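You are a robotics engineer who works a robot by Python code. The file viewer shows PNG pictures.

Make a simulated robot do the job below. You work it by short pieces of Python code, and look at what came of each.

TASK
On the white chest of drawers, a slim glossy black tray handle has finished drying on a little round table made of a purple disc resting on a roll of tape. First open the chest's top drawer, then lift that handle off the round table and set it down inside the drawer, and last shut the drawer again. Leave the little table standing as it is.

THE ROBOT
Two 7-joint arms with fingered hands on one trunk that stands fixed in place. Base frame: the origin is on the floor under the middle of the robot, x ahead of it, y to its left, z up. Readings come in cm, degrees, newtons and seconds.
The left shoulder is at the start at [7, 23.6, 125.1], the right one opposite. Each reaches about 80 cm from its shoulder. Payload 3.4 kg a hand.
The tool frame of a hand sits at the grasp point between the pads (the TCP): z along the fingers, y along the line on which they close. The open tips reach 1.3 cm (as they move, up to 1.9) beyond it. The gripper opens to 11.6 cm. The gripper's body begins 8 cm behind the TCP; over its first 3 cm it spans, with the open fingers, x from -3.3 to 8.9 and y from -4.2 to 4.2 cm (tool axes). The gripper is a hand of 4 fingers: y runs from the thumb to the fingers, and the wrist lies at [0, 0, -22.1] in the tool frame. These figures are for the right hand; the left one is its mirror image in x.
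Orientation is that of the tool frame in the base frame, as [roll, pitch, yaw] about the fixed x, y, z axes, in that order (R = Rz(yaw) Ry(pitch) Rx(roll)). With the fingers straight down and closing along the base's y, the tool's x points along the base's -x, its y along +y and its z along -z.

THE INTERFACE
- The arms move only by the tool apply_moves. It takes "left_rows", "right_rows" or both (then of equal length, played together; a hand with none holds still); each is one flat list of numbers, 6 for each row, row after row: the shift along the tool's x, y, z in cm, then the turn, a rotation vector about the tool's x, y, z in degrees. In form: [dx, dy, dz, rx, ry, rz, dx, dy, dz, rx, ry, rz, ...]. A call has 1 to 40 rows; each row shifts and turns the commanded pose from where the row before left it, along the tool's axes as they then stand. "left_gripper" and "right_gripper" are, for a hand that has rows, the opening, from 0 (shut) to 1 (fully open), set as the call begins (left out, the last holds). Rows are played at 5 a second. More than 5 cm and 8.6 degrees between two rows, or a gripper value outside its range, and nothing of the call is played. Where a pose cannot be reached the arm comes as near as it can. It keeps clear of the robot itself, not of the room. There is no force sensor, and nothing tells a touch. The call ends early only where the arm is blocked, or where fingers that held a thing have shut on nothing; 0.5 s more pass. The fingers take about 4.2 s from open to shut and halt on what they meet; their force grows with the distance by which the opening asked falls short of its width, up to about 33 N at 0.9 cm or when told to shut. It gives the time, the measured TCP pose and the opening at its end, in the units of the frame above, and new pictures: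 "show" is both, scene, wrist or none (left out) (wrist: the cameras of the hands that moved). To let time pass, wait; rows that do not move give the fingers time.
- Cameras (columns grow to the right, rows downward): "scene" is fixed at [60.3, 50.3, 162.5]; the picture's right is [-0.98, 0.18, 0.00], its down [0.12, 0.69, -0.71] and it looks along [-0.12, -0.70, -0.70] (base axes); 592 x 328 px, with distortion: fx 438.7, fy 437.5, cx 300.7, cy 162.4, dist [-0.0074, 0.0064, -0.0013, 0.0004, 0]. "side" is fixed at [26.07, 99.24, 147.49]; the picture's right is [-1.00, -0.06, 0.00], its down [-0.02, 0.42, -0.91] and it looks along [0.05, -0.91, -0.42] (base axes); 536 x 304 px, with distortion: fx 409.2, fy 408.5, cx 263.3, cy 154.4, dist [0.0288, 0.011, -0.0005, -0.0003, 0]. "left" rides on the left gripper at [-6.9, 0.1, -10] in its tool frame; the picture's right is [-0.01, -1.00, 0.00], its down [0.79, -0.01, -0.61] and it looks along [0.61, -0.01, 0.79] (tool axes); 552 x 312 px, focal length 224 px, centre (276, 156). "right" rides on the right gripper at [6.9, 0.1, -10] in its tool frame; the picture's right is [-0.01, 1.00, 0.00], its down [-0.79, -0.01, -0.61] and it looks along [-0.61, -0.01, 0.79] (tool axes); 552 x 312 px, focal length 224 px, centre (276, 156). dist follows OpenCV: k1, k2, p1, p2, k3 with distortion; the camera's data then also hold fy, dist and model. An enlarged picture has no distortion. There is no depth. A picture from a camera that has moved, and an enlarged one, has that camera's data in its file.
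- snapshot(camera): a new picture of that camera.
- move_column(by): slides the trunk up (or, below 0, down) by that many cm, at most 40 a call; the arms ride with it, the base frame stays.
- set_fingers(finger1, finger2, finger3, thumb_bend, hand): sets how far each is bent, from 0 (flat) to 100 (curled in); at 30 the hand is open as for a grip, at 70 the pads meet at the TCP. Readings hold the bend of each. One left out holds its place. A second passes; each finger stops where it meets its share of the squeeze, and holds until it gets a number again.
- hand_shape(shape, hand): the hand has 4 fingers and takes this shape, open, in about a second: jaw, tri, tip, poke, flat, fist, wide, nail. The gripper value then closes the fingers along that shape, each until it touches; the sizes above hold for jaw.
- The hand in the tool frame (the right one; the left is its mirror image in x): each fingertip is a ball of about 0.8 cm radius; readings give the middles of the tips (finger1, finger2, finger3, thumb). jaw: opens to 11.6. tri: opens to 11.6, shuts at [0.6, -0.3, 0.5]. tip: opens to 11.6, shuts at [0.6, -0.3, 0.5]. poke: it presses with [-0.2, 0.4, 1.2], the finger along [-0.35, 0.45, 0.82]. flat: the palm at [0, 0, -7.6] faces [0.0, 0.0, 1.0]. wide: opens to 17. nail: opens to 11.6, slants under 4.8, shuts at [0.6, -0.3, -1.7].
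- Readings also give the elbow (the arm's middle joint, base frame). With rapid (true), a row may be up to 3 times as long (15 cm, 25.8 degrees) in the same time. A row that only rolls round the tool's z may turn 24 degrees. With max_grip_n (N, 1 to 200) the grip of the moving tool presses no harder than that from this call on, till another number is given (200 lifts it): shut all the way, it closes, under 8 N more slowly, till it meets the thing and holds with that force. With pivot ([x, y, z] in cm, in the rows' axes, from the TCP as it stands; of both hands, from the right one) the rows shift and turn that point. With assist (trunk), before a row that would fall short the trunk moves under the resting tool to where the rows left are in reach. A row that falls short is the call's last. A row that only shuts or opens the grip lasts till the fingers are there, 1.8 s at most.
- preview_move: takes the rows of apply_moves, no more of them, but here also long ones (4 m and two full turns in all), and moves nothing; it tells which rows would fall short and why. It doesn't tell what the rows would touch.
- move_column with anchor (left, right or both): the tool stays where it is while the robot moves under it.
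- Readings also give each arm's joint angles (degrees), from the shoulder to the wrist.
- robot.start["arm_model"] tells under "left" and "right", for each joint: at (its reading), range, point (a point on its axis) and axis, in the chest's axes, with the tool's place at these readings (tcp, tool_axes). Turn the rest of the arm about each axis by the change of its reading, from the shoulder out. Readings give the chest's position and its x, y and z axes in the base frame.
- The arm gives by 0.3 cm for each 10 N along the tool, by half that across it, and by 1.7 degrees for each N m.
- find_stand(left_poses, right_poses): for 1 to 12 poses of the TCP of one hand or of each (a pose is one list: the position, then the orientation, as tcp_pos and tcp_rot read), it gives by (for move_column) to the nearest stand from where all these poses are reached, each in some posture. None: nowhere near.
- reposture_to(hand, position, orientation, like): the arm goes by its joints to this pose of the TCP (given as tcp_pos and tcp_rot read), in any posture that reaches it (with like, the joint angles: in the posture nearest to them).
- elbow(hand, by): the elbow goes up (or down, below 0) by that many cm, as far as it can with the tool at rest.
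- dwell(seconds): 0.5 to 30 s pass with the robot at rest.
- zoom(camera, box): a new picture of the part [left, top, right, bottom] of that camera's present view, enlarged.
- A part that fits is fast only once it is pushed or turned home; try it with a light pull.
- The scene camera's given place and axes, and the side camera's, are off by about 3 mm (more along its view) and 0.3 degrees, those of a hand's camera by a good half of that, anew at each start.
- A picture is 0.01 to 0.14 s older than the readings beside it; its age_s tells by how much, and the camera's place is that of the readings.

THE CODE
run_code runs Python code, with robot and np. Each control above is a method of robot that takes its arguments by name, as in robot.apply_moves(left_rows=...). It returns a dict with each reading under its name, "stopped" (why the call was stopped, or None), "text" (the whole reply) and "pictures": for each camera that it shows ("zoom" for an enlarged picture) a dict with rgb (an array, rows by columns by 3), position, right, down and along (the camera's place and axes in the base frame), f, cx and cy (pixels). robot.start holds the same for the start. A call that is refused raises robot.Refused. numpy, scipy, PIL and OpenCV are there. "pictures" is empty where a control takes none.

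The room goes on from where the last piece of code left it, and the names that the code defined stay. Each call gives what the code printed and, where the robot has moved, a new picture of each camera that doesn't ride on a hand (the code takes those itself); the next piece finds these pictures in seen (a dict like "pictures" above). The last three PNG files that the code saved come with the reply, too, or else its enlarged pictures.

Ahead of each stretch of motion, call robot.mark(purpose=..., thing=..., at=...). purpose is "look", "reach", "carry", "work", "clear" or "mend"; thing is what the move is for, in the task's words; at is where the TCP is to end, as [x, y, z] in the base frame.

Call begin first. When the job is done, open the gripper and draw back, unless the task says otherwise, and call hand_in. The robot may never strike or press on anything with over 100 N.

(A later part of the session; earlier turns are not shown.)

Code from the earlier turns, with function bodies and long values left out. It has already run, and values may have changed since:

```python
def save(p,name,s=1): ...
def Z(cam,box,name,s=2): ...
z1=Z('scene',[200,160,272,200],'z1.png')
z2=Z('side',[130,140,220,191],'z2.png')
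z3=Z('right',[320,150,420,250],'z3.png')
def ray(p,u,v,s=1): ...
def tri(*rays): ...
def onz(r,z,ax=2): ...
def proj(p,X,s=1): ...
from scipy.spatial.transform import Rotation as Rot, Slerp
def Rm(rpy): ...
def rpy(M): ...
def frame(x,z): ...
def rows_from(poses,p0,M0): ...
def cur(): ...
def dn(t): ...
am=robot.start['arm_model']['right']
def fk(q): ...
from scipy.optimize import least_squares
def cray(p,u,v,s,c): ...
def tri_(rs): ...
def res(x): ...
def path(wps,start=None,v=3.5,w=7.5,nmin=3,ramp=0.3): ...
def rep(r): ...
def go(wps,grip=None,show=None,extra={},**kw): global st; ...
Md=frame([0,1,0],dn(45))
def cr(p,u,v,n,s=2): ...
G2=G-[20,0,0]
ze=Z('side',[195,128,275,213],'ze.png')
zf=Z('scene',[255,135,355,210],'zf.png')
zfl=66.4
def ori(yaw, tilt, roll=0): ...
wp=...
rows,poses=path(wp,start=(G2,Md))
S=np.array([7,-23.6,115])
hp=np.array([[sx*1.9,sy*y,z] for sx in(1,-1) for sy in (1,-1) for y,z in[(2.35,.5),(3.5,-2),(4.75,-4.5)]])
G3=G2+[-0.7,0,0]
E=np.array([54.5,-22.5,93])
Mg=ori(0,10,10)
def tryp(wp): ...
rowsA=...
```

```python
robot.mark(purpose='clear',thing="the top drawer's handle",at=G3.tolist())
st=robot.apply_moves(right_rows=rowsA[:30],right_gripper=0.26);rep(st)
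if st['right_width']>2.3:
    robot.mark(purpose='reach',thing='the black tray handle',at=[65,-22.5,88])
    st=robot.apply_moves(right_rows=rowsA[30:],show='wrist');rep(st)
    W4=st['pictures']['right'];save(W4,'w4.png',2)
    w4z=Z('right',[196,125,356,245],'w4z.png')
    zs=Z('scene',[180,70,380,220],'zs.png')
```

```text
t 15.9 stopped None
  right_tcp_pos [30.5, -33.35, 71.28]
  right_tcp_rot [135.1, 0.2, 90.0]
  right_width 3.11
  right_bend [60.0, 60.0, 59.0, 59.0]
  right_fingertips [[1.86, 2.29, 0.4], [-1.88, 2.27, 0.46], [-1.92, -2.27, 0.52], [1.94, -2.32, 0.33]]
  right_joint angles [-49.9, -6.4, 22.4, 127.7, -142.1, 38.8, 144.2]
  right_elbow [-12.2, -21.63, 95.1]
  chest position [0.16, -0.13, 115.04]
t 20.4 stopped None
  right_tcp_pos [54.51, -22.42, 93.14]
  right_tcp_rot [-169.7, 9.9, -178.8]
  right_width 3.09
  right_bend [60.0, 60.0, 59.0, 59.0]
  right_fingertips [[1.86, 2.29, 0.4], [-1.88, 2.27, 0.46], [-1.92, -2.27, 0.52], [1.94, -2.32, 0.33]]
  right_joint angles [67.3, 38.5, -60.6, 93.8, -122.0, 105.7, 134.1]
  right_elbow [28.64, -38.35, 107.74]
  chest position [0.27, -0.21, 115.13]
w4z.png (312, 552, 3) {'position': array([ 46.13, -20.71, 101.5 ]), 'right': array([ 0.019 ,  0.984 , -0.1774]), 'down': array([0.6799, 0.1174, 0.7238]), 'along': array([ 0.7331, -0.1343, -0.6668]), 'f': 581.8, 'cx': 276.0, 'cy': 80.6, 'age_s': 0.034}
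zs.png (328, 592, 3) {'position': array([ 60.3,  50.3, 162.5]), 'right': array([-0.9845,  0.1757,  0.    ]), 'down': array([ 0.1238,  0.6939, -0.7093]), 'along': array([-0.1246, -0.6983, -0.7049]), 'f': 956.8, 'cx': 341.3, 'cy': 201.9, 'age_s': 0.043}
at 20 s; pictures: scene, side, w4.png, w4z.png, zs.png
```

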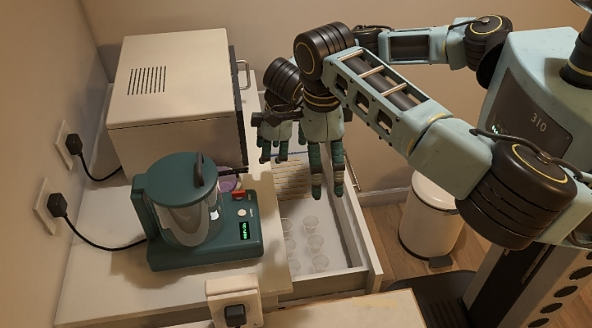

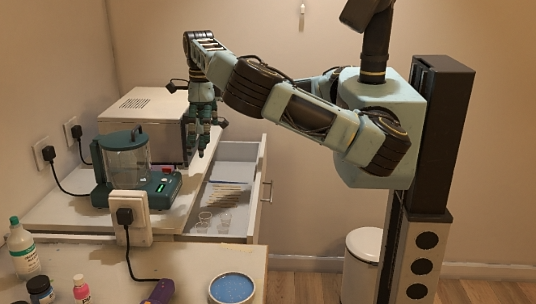

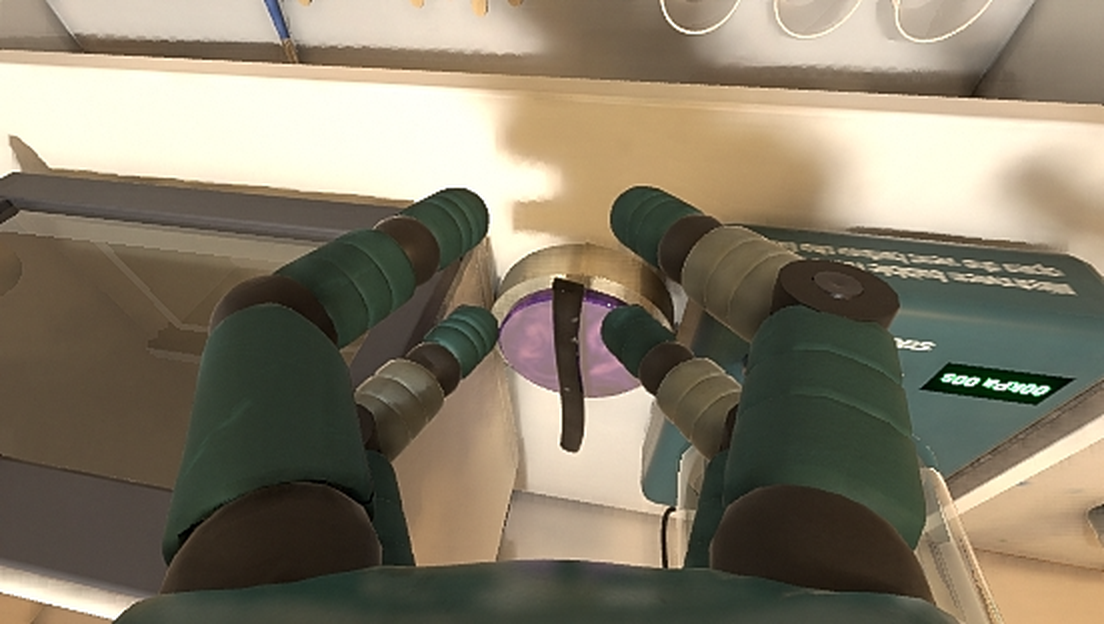

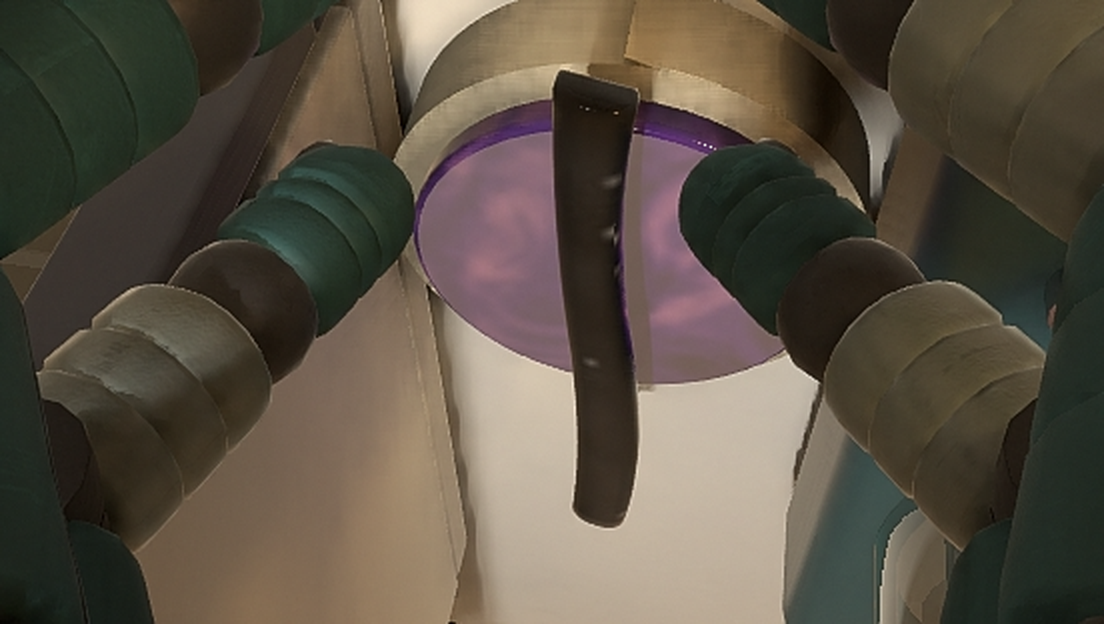

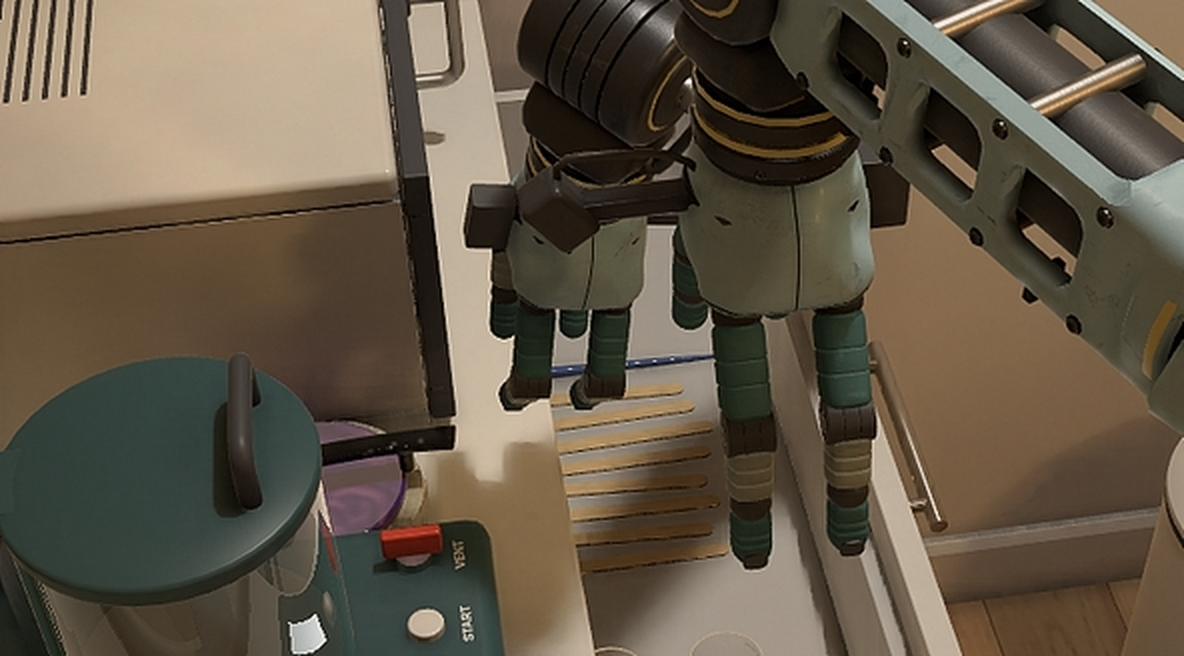

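```python
# near end corners (mid height)
print('end -y',tri(ray(w4z,555,85,2),cr(z1,800,130,'scene')))
print('end +y',tri(ray(w4z,638,100,2),cr(z1,793,195,'scene')))
print('end mid',tri(ray(w4z,597,90,2),cr(z1,797,163,'scene'),cr(z2,636,283,'side')))
print('far end',tri(ray(w4z,600,521,2),cr(z2,80,272,'side')))
for (u1,u2,v) in [(553,638,105),(553,629,160),(556,623,200),(560,621,250),(565,625,300),(572,634,350),(576,638,400),(577,638,450),(573,631,505)]:
    a=onz(ray(w4z,u1,v-5,2),87.2);b=onz(ray(w4z,u2,v+5,2),87.2);print(a,b,((a+b)/2).round(2),(b-a)[1].round(2))
# heights from the side and scene pictures
for u,vt,vb in [(610,264,303),(540,263,298),(450,262,297),(350,263,299),(280,262,300)]:
    print('side',onz(cr(z2,u,(vt+vb)/2,'side'),-22.7,1))
for u,vt,vb in [(770,120,211),(620,140,222),(500,155,238),(400,172,256),(310,189,272)]:
    print('scene',onz(cr(z1,u,(vt+vb)/2,'scene'),87.2))
# disc top circle fit
dp=[(ray(w4z,u,v,2)) for u,v in [(421,230),(440,175),(490,143),(545,131),(660,136),(700,147),(440,297),(500,347),(565,373),(660,382),(720,375),(775,352)]]+[cr(z1,u,v,'scene') for u,v in [(290,109),(360,110),(440,125),(500,151),(600,320),(588,380),(550,440),(500,490),(465,515)]]
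def rs(x):
    return [np.hypot(*((o+d*(x[2]-o[2])/d[2])[:2]-x[:2]))-x[3] for o,d in dp]
s=least_squares(rs,[67,-22.5,85.3,4.6]);print('disc',s.x.round(2),np.round(s.fun,2))
print('oven side bottom',onz(ray(w4z,463,530,2),82.6),onz(ray(w4z,385,20,2),82.6))
print('oven door',tri(cr(z1,801,84,'scene'),cr(z3,383,64,'right')))
p,M=cur()
for u,v in [(465,215),(490,186),(490,247)]:
    X=onz(cr(zs,u,v,'scene'),-20.3,1);print('block',(M.T@(X-p)).round(1))
for u,v in [(899,295),(838,286),(211,318)]:
    o,d=ray(W4,u,v,2);o=M.T@(o-p);d=M.T@d;print('knuckle',onz((o,d),2.9,0))
```

```text
end -y (array([ 59.56, -23.39,  87.44]), [0.1, 0.1])
end +y (array([ 59.75, -22.02,  87.45]), [0.04, 0.04])
end mid (array([ 59.56, -22.71,  87.42]), [0.1, 0.08, 0.13])
far end (array([ 75.22, -22.47,  87.52]), [0.09, 0.09])
[ 60.26 -23.55  87.2 ] [ 60.28 -22.06  87.2 ] [ 60.27 -22.8   87.2 ] 1.49
[ 61.67 -23.58  87.2 ] [ 61.7  -22.17  87.2 ] [ 61.68 -22.88  87.2 ] 1.41
[ 62.77 -23.54  87.2 ] [ 62.82 -22.26  87.2 ] [ 62.8 -22.9  87.2] 1.28
[ 64.28 -23.48  87.2 ] [ 64.35 -22.26  87.2 ] [ 64.32 -22.87  87.2 ] 1.22
[ 65.93 -23.4   87.2 ] [ 66.   -22.13  87.2 ] [ 65.96 -22.76  87.2 ] 1.27
[ 67.76 -23.27  87.2 ] [ 67.81 -21.88  87.2 ] [ 67.78 -22.58  87.2 ] 1.39
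[ 69.81 -23.18  87.2 ] [ 69.85 -21.72  87.2 ] [ 69.83 -22.45  87.2 ] 1.46
[ 72.14 -23.17  87.2 ] [ 72.17 -21.64  87.2 ] [ 72.16 -22.4   87.2 ] 1.53
[ 75.11 -23.29  87.2 ] [ 75.15 -21.72  87.2 ] [ 75.13 -22.5   87.2 ] 1.57
side [ 60.16 -22.7   87.38]
side [ 62.15 -22.7   87.42]
side [ 64.71 -22.7   87.38]
side [ 67.57 -22.7   87.25]
side [ 69.57 -22.7   87.2 ]
scene [ 60.   -22.86  87.2 ]
scene [ 62.18 -22.93  87.2 ]
scene [ 63.91 -22.92  87.2 ]
scene [ 65.36 -22.83  87.2 ]
scene [ 66.66 -22.72  87.2 ]
disc [ 67.4  -22.59  85.27   4.66] [-0.1   0.   -0.02 -0.08 -0.03  0.01  0.09  0.14  0.11 -0.09 -0.08 -0.09
 -0.05 -0.05 -0.01  0.02  0.04  0.07  0.03  0.04  0.05]
oven side bottom [ 88.33 -28.41  82.6 ] [ 62.91 -28.23  82.6 ]
oven door (array([ 59.38, -28.38,  83.28]), [0.04, 0.04])
block [ -5.4   0.1 -11. ]
block [ -4.4  -0.2 -12.7]
block [-4.   0.5 -9.1]
knuckle [ 2.9   5.26 -4.35]
knuckle [ 2.9   4.47 -4.1 ]
knuckle [ 2.9  -4.79 -4.83]
at 20 s; pictures: none, as the robot has not moved
```

```python
for t in (4,6,8):
  for x in (64,64.7,65.4,66.2):
    Mq=ori(0,t,7)
    T=np.array([x,-22.82,87.27])-0.5*Mq[:,2]
    rows,_=path([(T+[-2.5,0.4,4],Mq),(T,Mq)],start=(E,Mg),v=2.5)
    print(t,x,robot.preview_move(right_rows=rows)['text'].split('\n')[0][:220])
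```

```text
4 64 every row is in reach
4 64.7 every row is in reach
4 65.4 every row is in reach
4 66.2 every row is in reach
6 64 every row is in reach
6 64.7 every row is in reach
6 65.4 every row is in reach
6 66.2 every row is in reach
8 64 every row is in reach
8 64.7 every row is in reach
8 65.4 every row is in reach
8 66.2 every row is in reach
at 20 s; pictures: scene, side
```

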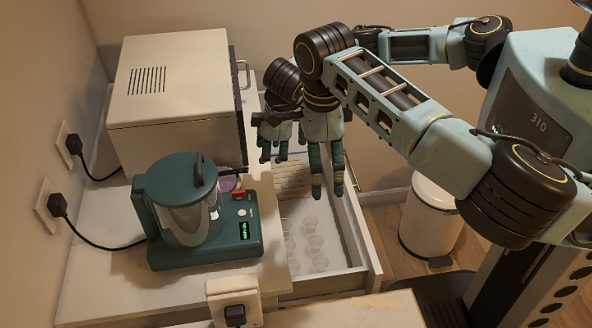

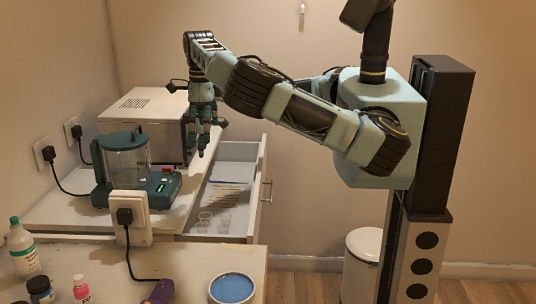

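```python
Mq=ori(-2.5,5,7)
T=np.array([65.2,-22.79,87.27])-0.45*Mq[:,2]
robot.mark(purpose='reach',thing='the black tray handle',at=T.round(2).tolist())
r=go([(T+[-2.5,0.45,4],Mq),(T,Mq)],start=(E,Mg),v=2.0,show='wrist')
W5=st['pictures']['right'];save(W5,'w5.png',2)
zs=Z('scene',[190,140,280,200],'zs.png')
zt=Z('side',[130,125,220,185],'zt.png')
print(T)
```

```text
10 rows
t 23.5 stopped None
  right_tcp_pos [65.23, -22.75, 87.64]
  right_tcp_rot [-172.3, 4.6, -177.0]
  right_width 3.09
  right_bend [60.0, 60.0, 59.0, 59.0]
  right_fingertips [[1.86, 2.29, 0.4], [-1.88, 2.27, 0.46], [-1.92, -2.27, 0.52], [1.94, -2.32, 0.33]]
  right_joint angles [75.8, 15.3, -64.8, 40.1, -124.0, 90.5, 108.2]
  right_elbow [33.46, -28.39, 109.54]
  chest position [0.32, -0.18, 115.13]
zs.png (328, 592, 3) {'position': array([ 60.3,  50.3, 162.5]), 'right': array([-0.9845,  0.1757,  0.    ]), 'down': array([ 0.1238,  0.6939, -0.7093]), 'along': array([-0.1246, -0.6983, -0.7049]), 'f': 2389.9, 'cx': 654.1, 'cy': 122.2, 'age_s': 0.031}
zt.png (306, 536, 3) {'position': array([ 26.07,  99.24, 147.49]), 'right': array([-0.9984, -0.0569,  0.    ]), 'down': array([-0.024 ,  0.4201, -0.9071]), 'along': array([ 0.0516, -0.9057, -0.4208]), 'f': 2085.3, 'cx': 716.6, 'cy': 149.9, 'age_s': 0.044}
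[ 65.16077992 -22.73536748  87.71494615]
at 23 s; pictures: scene, side, w5.png, zs.png, zt.png
```

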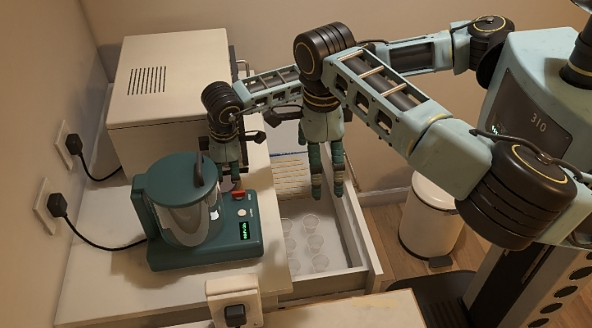

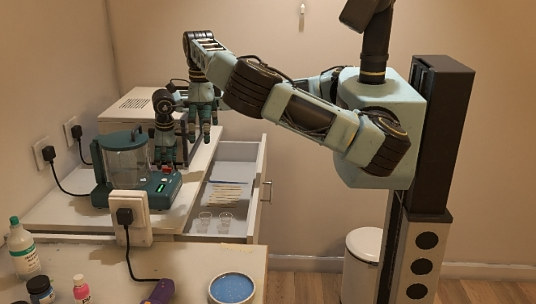

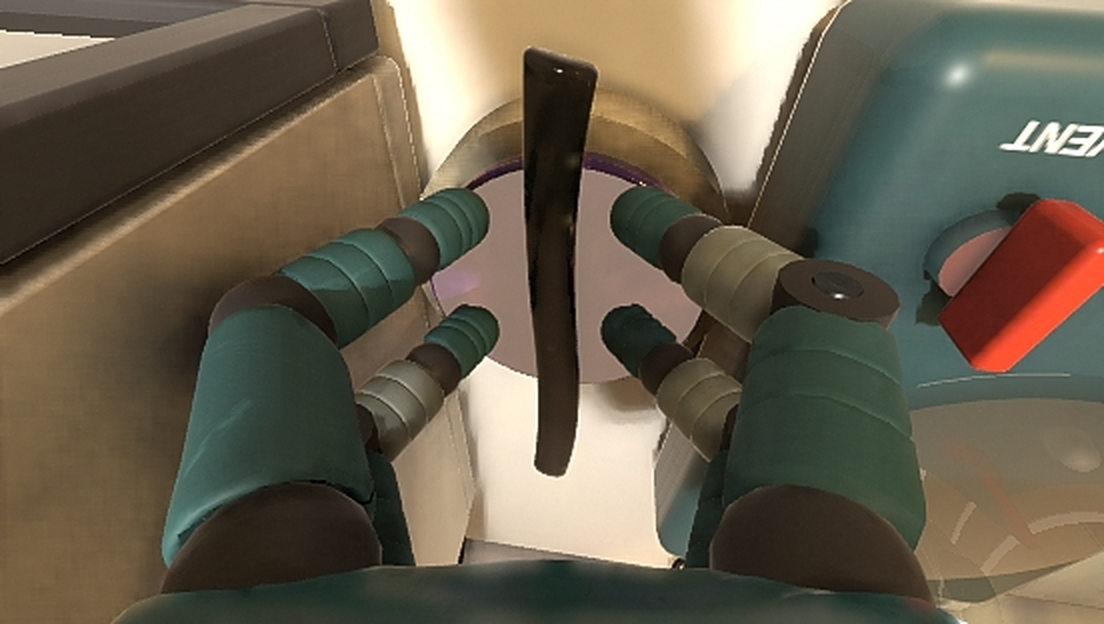

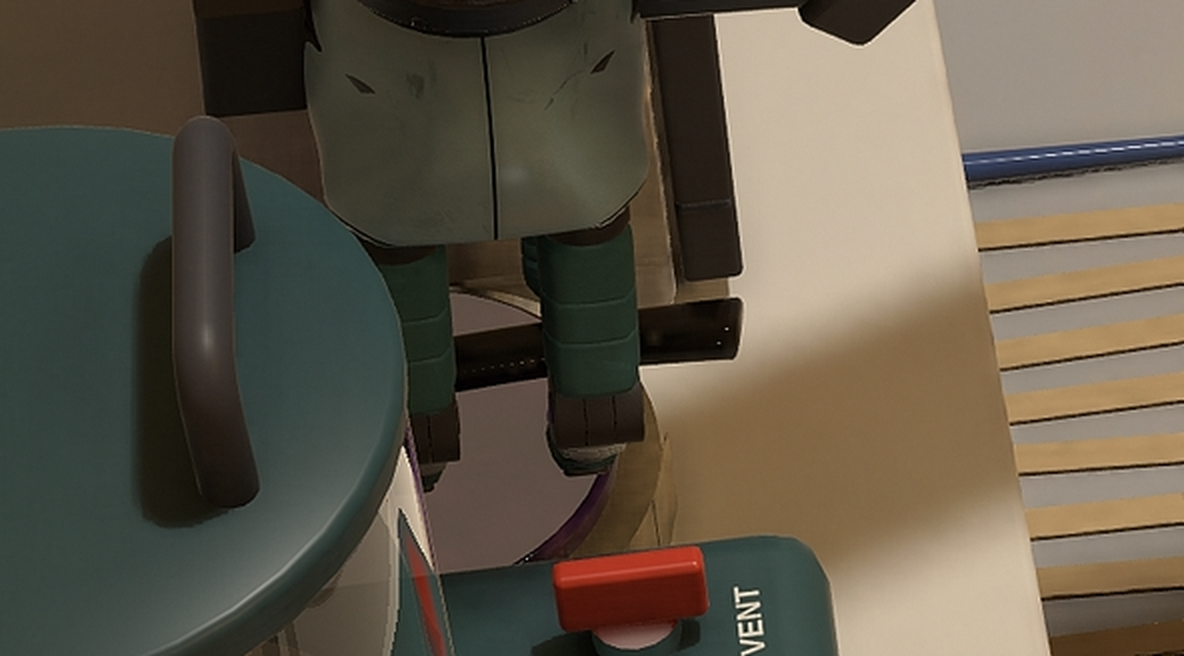

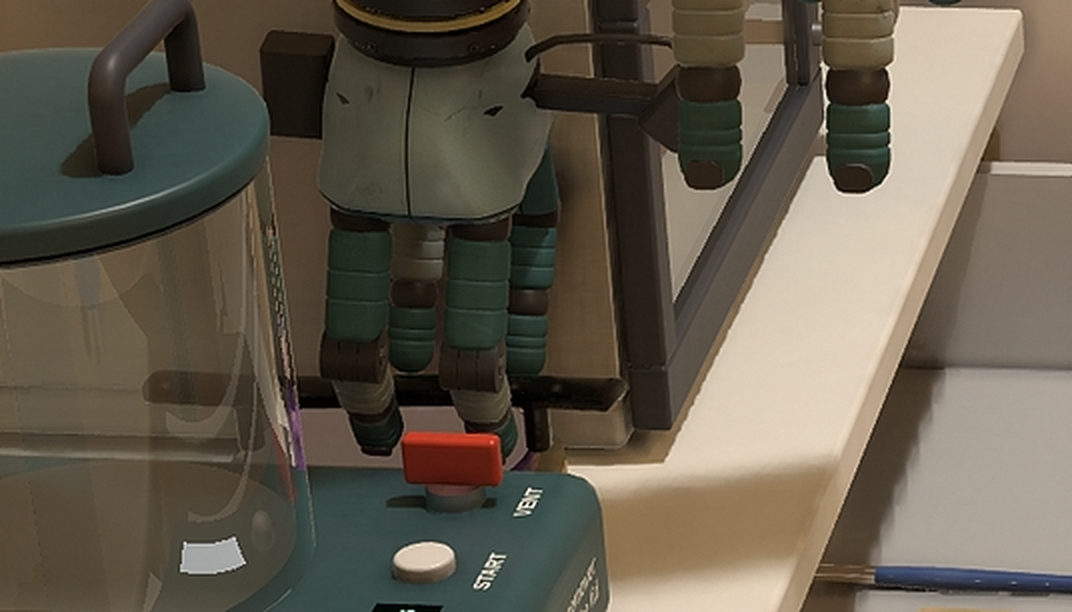

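```python
st=robot.apply_moves(right_rows=[0]*6,right_gripper=0,max_grip_n=8,show='wrist');rep(st)
W6=st['pictures']['right'];save(W6,'w6.png',2)
zs=Z('scene',[190,140,280,200],'zs.png')
zt=Z('side',[130,125,220,185],'zt.png')
```

```text
t 25.2 stopped None
  right_tcp_pos [65.22, -22.74, 87.64]
  right_tcp_rot [-172.3, 4.6, -177.0]
  right_width 1.05
  right_bend [67.0, 67.0, 67.0, 66.0]
  right_fingertips [[1.97, 1.2, 0.34], [-1.93, 1.25, 0.55], [-1.85, -1.2, 0.54], [1.98, -1.22, 0.46]]
  right_joint angles [75.8, 15.3, -64.8, 40.1, -123.9, 90.5, 108.2]
  right_elbow [33.46, -28.39, 109.54]
  chest position [0.31, -0.18, 115.13]
zs.png (328, 592, 3) {'position': array([ 60.3,  50.3, 162.5]), 'right': array([-0.9845,  0.1757,  0.    ]), 'down': array([ 0.1238,  0.6939, -0.7093]), 'along': array([-0.1246, -0.6983, -0.7049]), 'f': 2389.9, 'cx': 654.1, 'cy': 122.2, 'age_s': 0.016}
zt.png (306, 536, 3) {'position': array([ 26.07,  99.24, 147.49]), 'right': array([-0.9984, -0.0569,  0.    ]), 'down': array([-0.024 ,  0.4201, -0.9071]), 'along': array([ 0.0516, -0.9057, -0.4208]), 'f': 2085.3, 'cx': 716.6, 'cy': 149.9, 'age_s': 0.029}
at 25 s; pictures: scene, side, w6.png, zs.png, zt.png
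```

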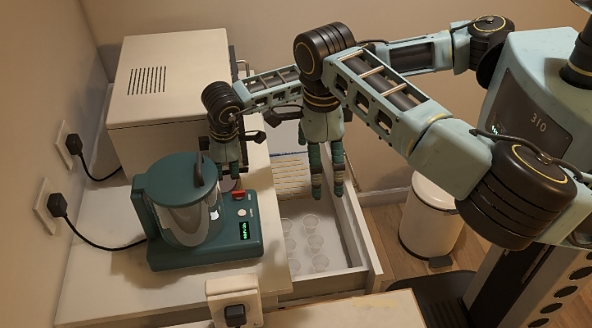

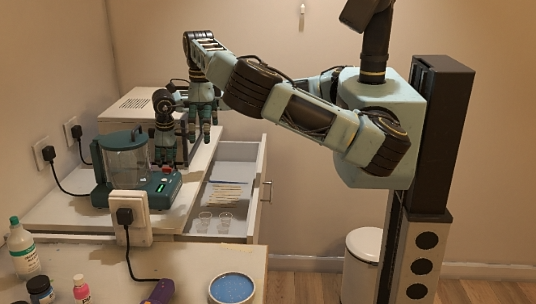

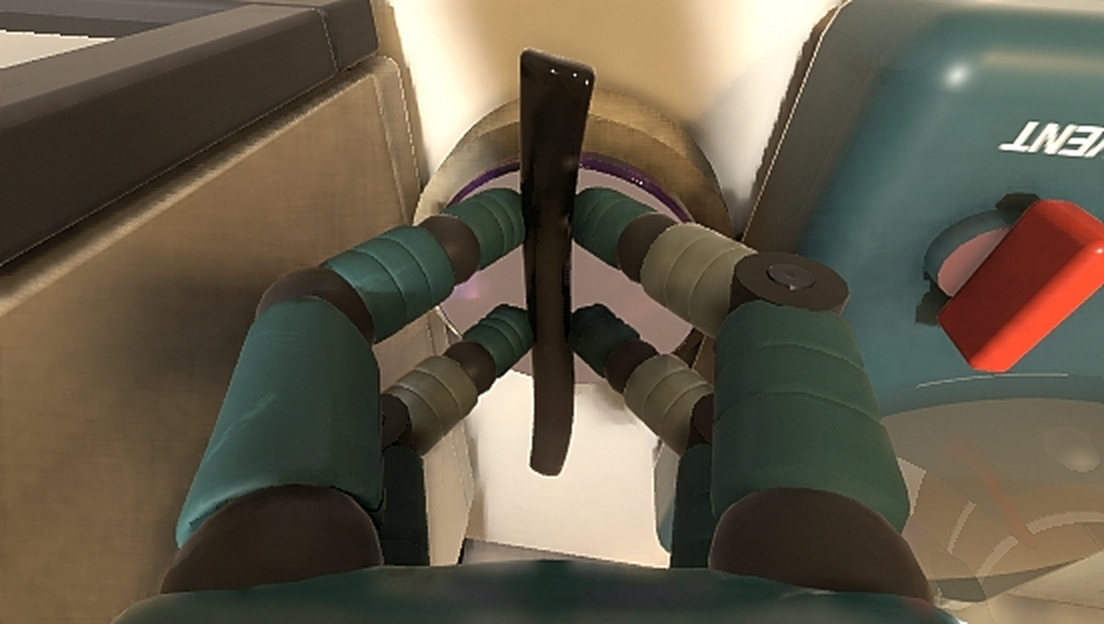

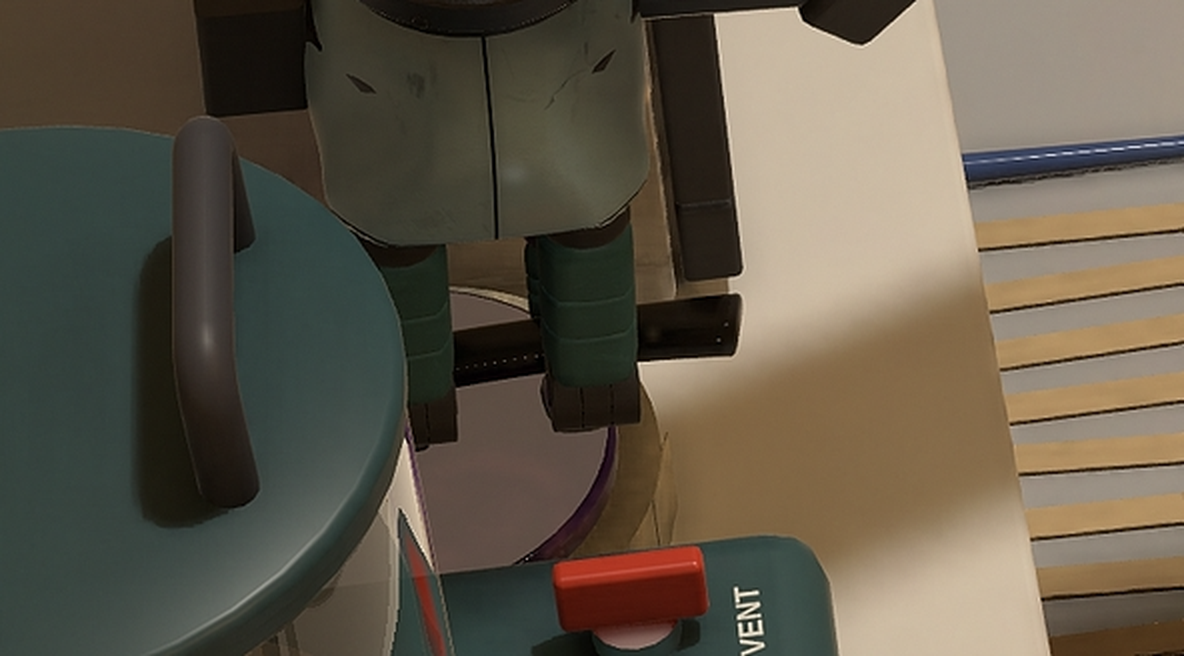

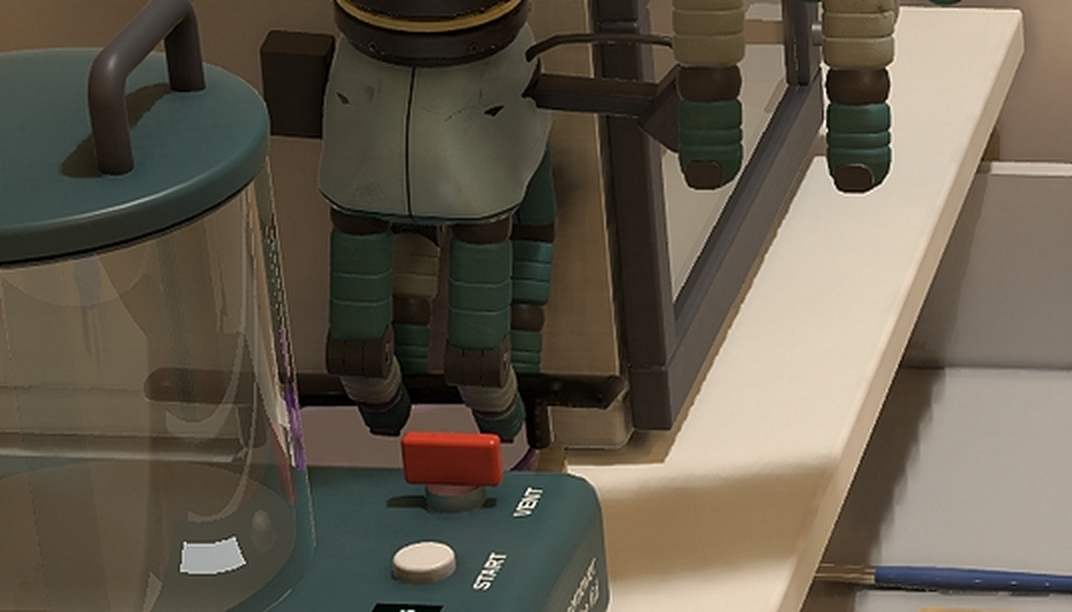

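```python
def Rz(a): return Rot.from_euler('z',a,degrees=True).as_matrix()
for a in (-90,-85,-80,-70):
    Mp=Rz(a)@Mq
    wp=[(T+[-0.2,0.3,2.5],Mq),([60,-22.3,91.3],Mq),([50,-22.6,91.3],Mq),([45.5,-36,89],Rz(a*0.5)@Mq),([44.8,-53,83],Rz(a*0.95)@Mq),([44.8,-55.7,77],Mp),([44.8,-55.7,69.2],Mp)]
    rows,poses=path(wp,start=(T,Mq),v=3,w=7)
    print(a,len(rows)//6,robot.preview_move(right_rows=rows)['text'].split('\n')[0])
```

```text
-90 27 every row is in reach
-85 27 every row is in reach
-80 26 every row is in reach
-70 26 every row is in reach
at 25 s; pictures: scene, side
```

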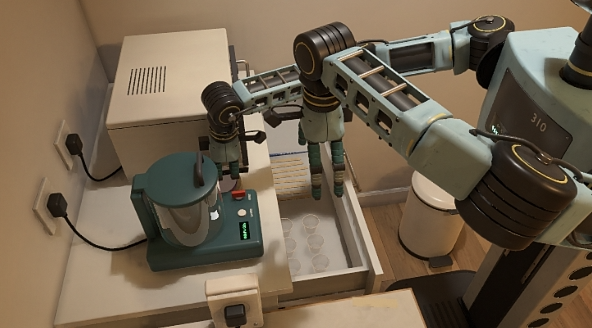

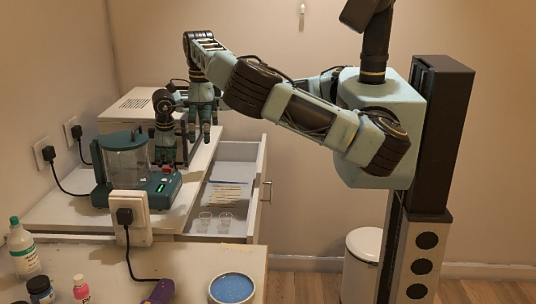

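```python
robot.mark(purpose='carry',thing='the black tray handle',at=[44.8,-55.7,69.2])
U=T+[-0.5,0.35,3.2]
r=go([(U,Mq)],start=(T,Mq),v=1.0,show='wrist')
W7=st['pictures']['right'];save(W7,'w7.png',2)
zs=Z('scene',[190,140,280,200],'zs.png')
zt=Z('side',[130,125,220,185],'zt.png')
```

```text
5 rows
t 26.6 stopped None
  right_tcp_pos [64.51, -22.43, 90.82]
  right_tcp_rot [-172.4, 4.7, -177.0]
  right_width 1.05
  right_bend [67.0, 67.0, 67.0, 66.0]
  right_fingertips [[1.97, 1.2, 0.34], [-1.93, 1.25, 0.55], [-1.85, -1.2, 0.54], [1.98, -1.22, 0.46]]
  right_joint angles [77.7, 17.4, -64.1, 45.4, -123.0, 95.0, 110.3]
  right_elbow [33.41, -29.63, 110.65]
  chest position [0.31, -0.18, 115.13]
zs.png (328, 592, 3) {'position': array([ 60.3,  50.3, 162.5]), 'right': array([-0.9845,  0.1757,  0.    ]), 'down': array([ 0.1238,  0.6939, -0.7093]), 'along': array([-0.1246, -0.6983, -0.7049]), 'f': 2389.9, 'cx': 654.1, 'cy': 122.2, 'age_s': 0.035}
zt.png (306, 536, 3) {'position': array([ 26.07,  99.24, 147.49]), 'right': array([-0.9984, -0.0569,  0.    ]), 'down': array([-0.024 ,  0.4201, -0.9071]), 'along': array([ 0.0516, -0.9057, -0.4208]), 'f': 2085.3, 'cx': 716.6, 'cy': 149.9, 'age_s': 0.048}
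at 27 s; pictures: scene, side, w7.png, zs.png, zt.png
```

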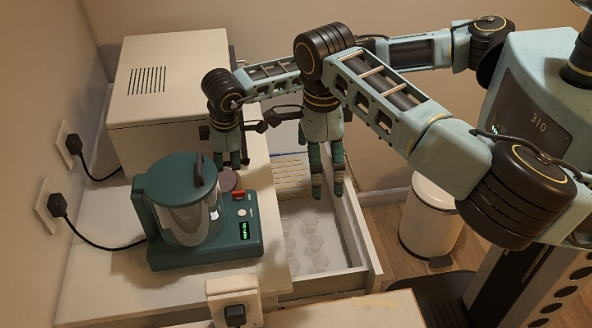

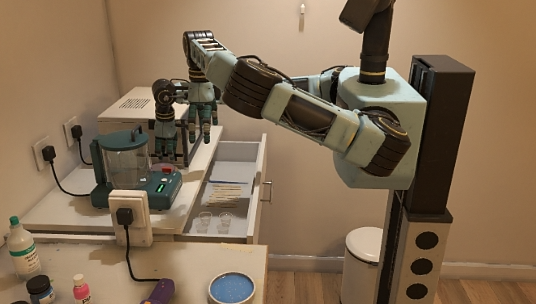

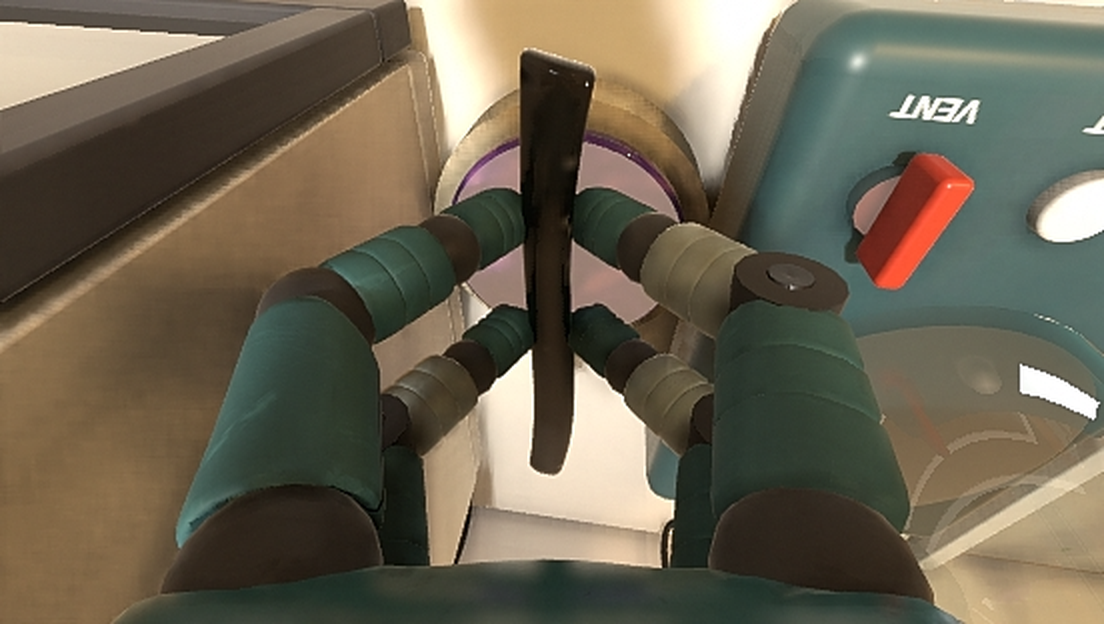

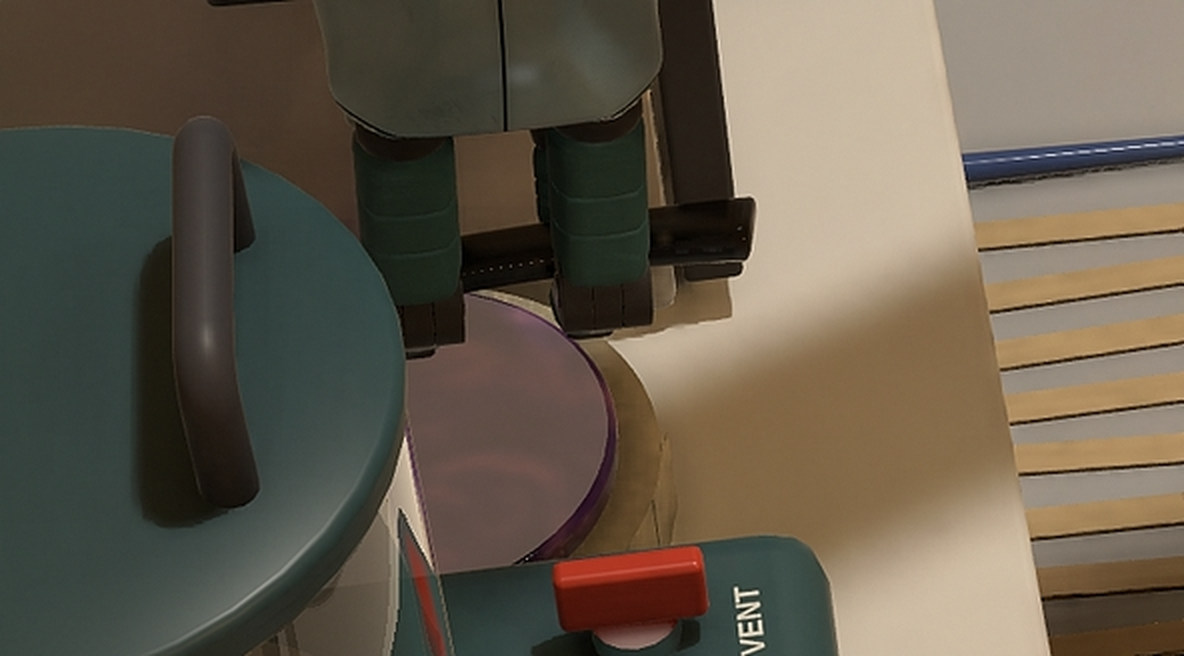

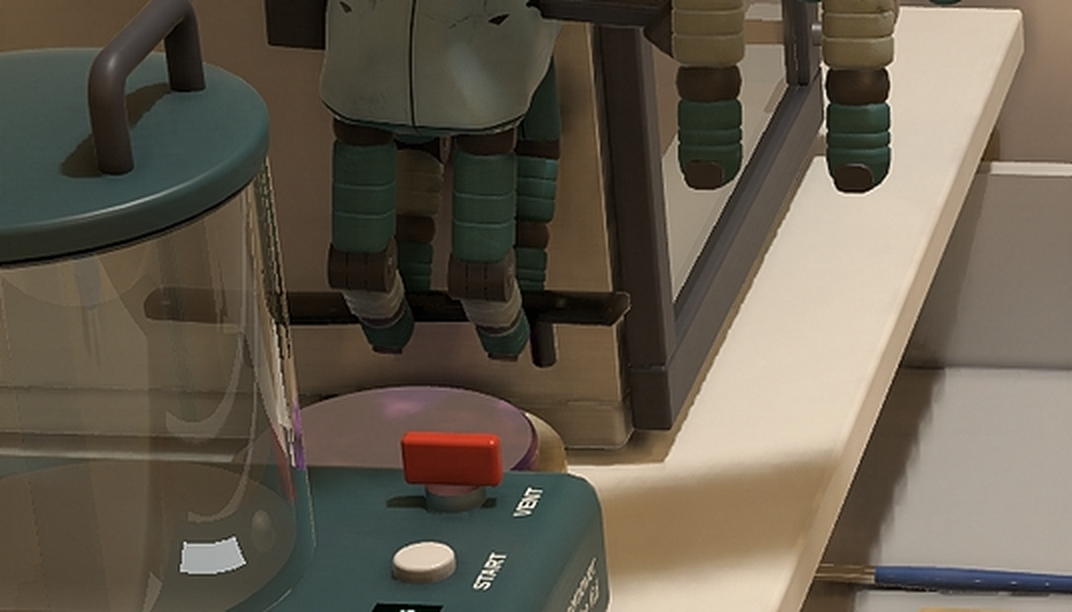

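```python
a=-90;Mp=Rz(a)@Mq
V=np.array([44.8,-55.7,76.5])
wp=[([58,-22.3,91.2],Mq),([50,-22.6,91.2],Mq),([45.5,-36,89],Rz(a*0.5)@Mq),([44.8,-53,83],Rz(a*0.95)@Mq),(V,Mp)]
rows,poses=path(wp,start=(U,Mq),v=3,w=7)
endt=Mq.T@(np.array([75.3,-22.5,87.4])-T)
print([ (p+M@endt).round(0).tolist() for p,M in poses])
r=go(wp,start=(U,Mq),v=3,w=7,show='wrist')
W8=st['pictures']['right'];save(W8,'w8.png',2)
zs=Z('scene',[240,70,350,170],'zs.png')
zt=Z('side',[195,135,275,195],'zt.png')
```

```text
[[74.0, -22.0, 91.0], [73.0, -22.0, 91.0], [70.0, -22.0, 91.0], [68.0, -22.0, 91.0], [65.0, -22.0, 91.0], [62.0, -22.0, 91.0], [59.0, -23.0, 91.0], [58.0, -26.0, 91.0], [57.0, -29.0, 90.0], [56.0, -32.0, 90.0], [55.0, -35.0, 90.0], [54.0, -38.0, 89.0], [53.0, -41.0, 89.0], [52.0, -45.0, 88.0], [51.0, -48.0, 88.0], [50.0, -51.0, 87.0], [49.0, -55.0, 86.0], [48.0, -58.0, 86.0], [47.0, -61.0, 84.0], [46.0, -63.0, 83.0], [45.0, -65.0, 80.0], [45.0, -65.0, 78.0], [45.0, -66.0, 77.0], [45.0, -66.0, 76.0]]
24 rows
t 32.0 stopped None
  right_tcp_pos [44.45, -55.75, 76.61]
  right_tcp_rot [-172.7, 5.0, 92.7]
  right_width 1.05
  right_bend [67.0, 67.0, 67.0, 66.0]
  right_fingertips [[1.97, 1.2, 0.34], [-1.93, 1.25, 0.55], [-1.85, -1.2, 0.54], [1.98, -1.22, 0.46]]
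  right_joint angles [33.6, 58.1, -31.2, 61.8, -122.7, 89.4, 168.7]
  right_elbow [17.67, -46.14, 103.39]
  chest position [0.3, -0.29, 115.15]
zs.png (328, 592, 3) {'position': array([ 60.3,  50.3, 162.5]), 'right': array([-0.9845,  0.1757,  0.    ]), 'down': array([ 0.1238,  0.6939, -0.7093]), 'along': array([-0.1246, -0.6983, -0.7049]), 'f': 1435.9, 'cx': 314.6, 'cy': 303.1, 'age_s': 0.042}
zt.png (306, 536, 3) {'position': array([ 26.07,  99.24, 147.49]), 'right': array([-0.9984, -0.0569,  0.    ]), 'down': array([-0.024 ,  0.4201, -0.9071]), 'along': array([ 0.0516, -0.9057, -0.4208]), 'f': 2085.3, 'cx': 412.0, 'cy': 99.0, 'age_s': 0.022}
at 32 s; pictures: scene, side, w8.png, zs.png, zt.png
```

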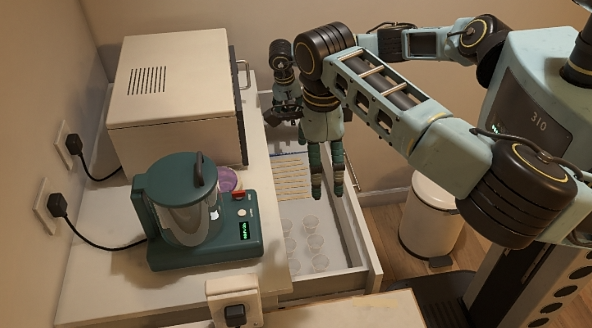

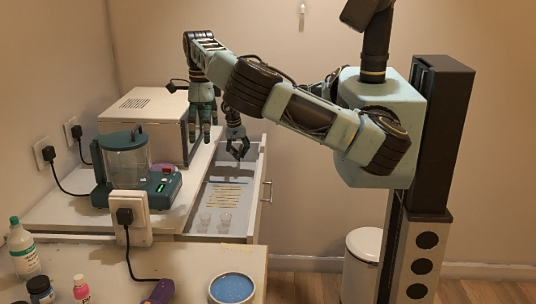

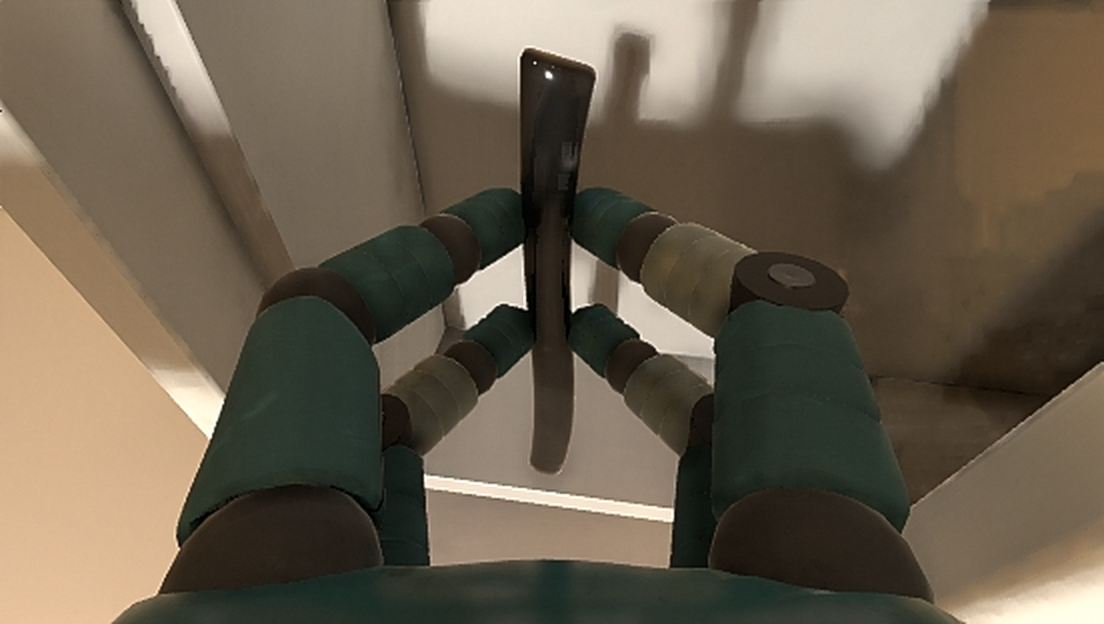

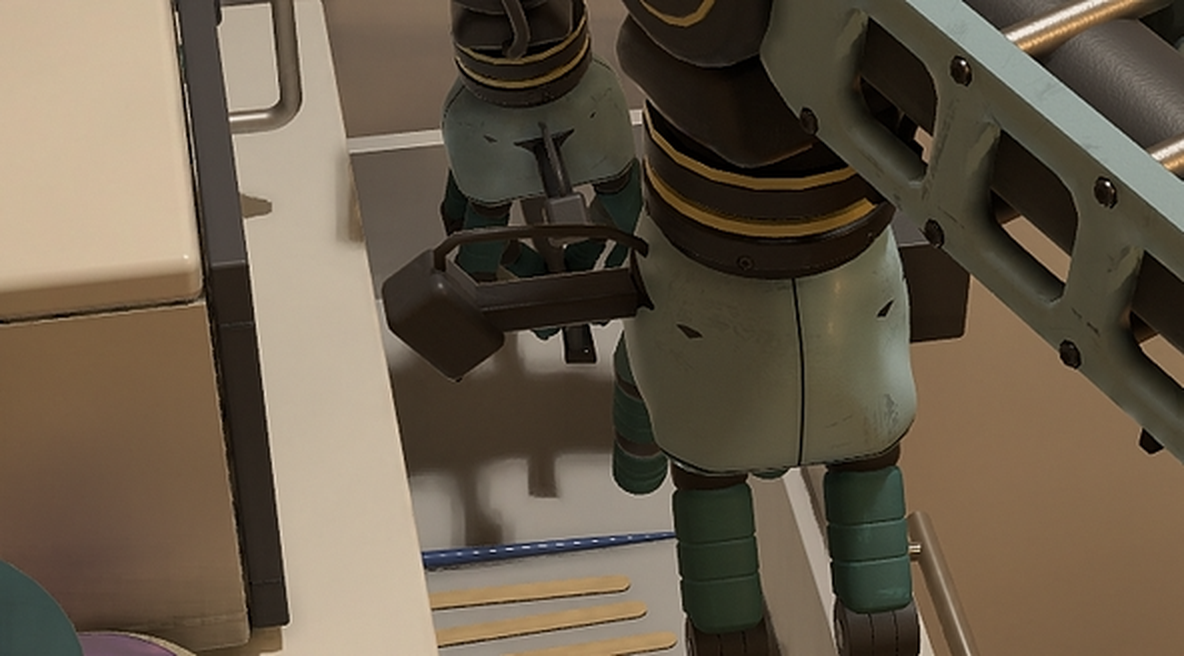

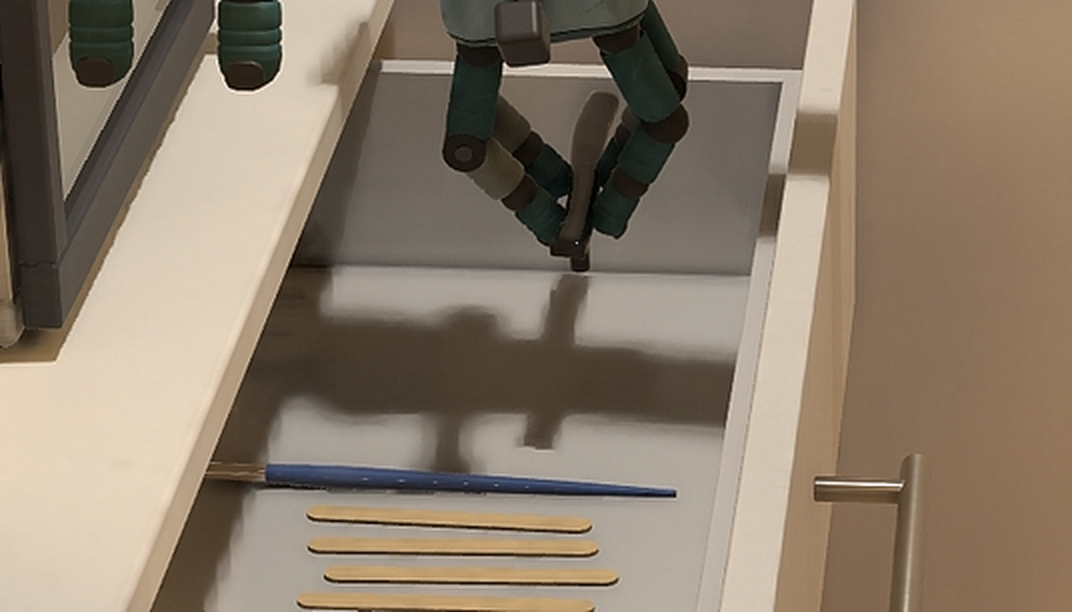

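```python
print('corner',tri(ray(W8,447,331,2),cr(zt,750,276,'side')))
def yz(r1,r2):
    (o1,d1),(o2,d2)=r1,r2
    t=np.linalg.solve(np.column_stack([d1[1:],-d2[1:]]),(o2-o1)[1:]);return (o1+t[0]*d1).round(2)
print('floor edge',yz(ray(W8,685,356,2),cr(zt,450,269,'side')),yz(ray(W8,950,385,2),cr(zt,350,267,'side')))
print('wall top inner',yz(ray(W8,600,513,2),cr(zt,560,77,'side')))
for a_,b_ in [((481,17),(327,535)),((420,8),(349,490)),((515,6),(330,559))]:
    print('stick',tri(ray(W4,*a_,2),cr(ze,*b_,'side')))
print('near end',tri(ray(W8,560,62,2),cr(zt,567,250,'side'),cr(zs,582,356,'scene')))
print('far end',tri(ray(W8,546,470,2),cr(zt,604,95,'side')))
print('foot',onz(cr(zt,580,267,'side'),-52.95,1))
print('brush',tri(cr(zt,676,494,'side'),cr(zs,678,535,'scene')),onz(cr(zt,520,487,'side'),67.2))
zu=Z('side',[228,145,250,165],'zu.png')
w8z=Z('right',[236,10,326,60],'w8z.png')
```

```text
corner (array([ 37.93, -65.97,  68.22]), [0.52, 0.52])
floor edge [ 51.67 -67.8   66.87] [ 66.8  -67.69  66.9 ]
wall top inner [  50.41 -110.49   58.12]
stick (array([ 54.85, -32.21,  66.72]), [0.04, 0.04])
stick (array([ 54.4 , -36.5 ,  66.93]), [0.01, 0.01])
stick (array([ 54.17, -29.69,  66.83]), [0.01, 0.01])
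near end (array([ 44.38, -50.01,  76.48]), [0.05, 0.06, 0.09])
far end (array([ 44.48, -65.59,  76.49]), [0.05, 0.05])
foot [ 44.23 -52.95  74.27]
brush (array([ 40.06, -47.74,  66.68]), [0.11, 0.11]) [ 46.19 -47.17  67.2 ]
zu.png (306, 536, 3) {'position': array([ 26.07,  99.24, 147.49]), 'right': array([-0.9984, -0.0569,  0.    ]), 'down': array([-0.024 ,  0.4201, -0.9071]), 'along': array([ 0.0516, -0.9057, -0.4208]), 'f': 6239.2, 'cx': 638.2, 'cy': 143.8, 'age_s': 0.022}
w8z.png (312, 552, 3) {'position': array([ 45.42, -47.71,  85.98]), 'right': array([ 0.9916,  0.0293, -0.1267]), 'down': array([ 0.1073, -0.7349,  0.6696]), 'along': array([-0.0735, -0.6775, -0.7319]), 'f': 1372.6, 'cx': 245.3, 'cy': 898.1, 'age_s': 0.033}
at 32 s; pictures: zu.png, w8z.png
```

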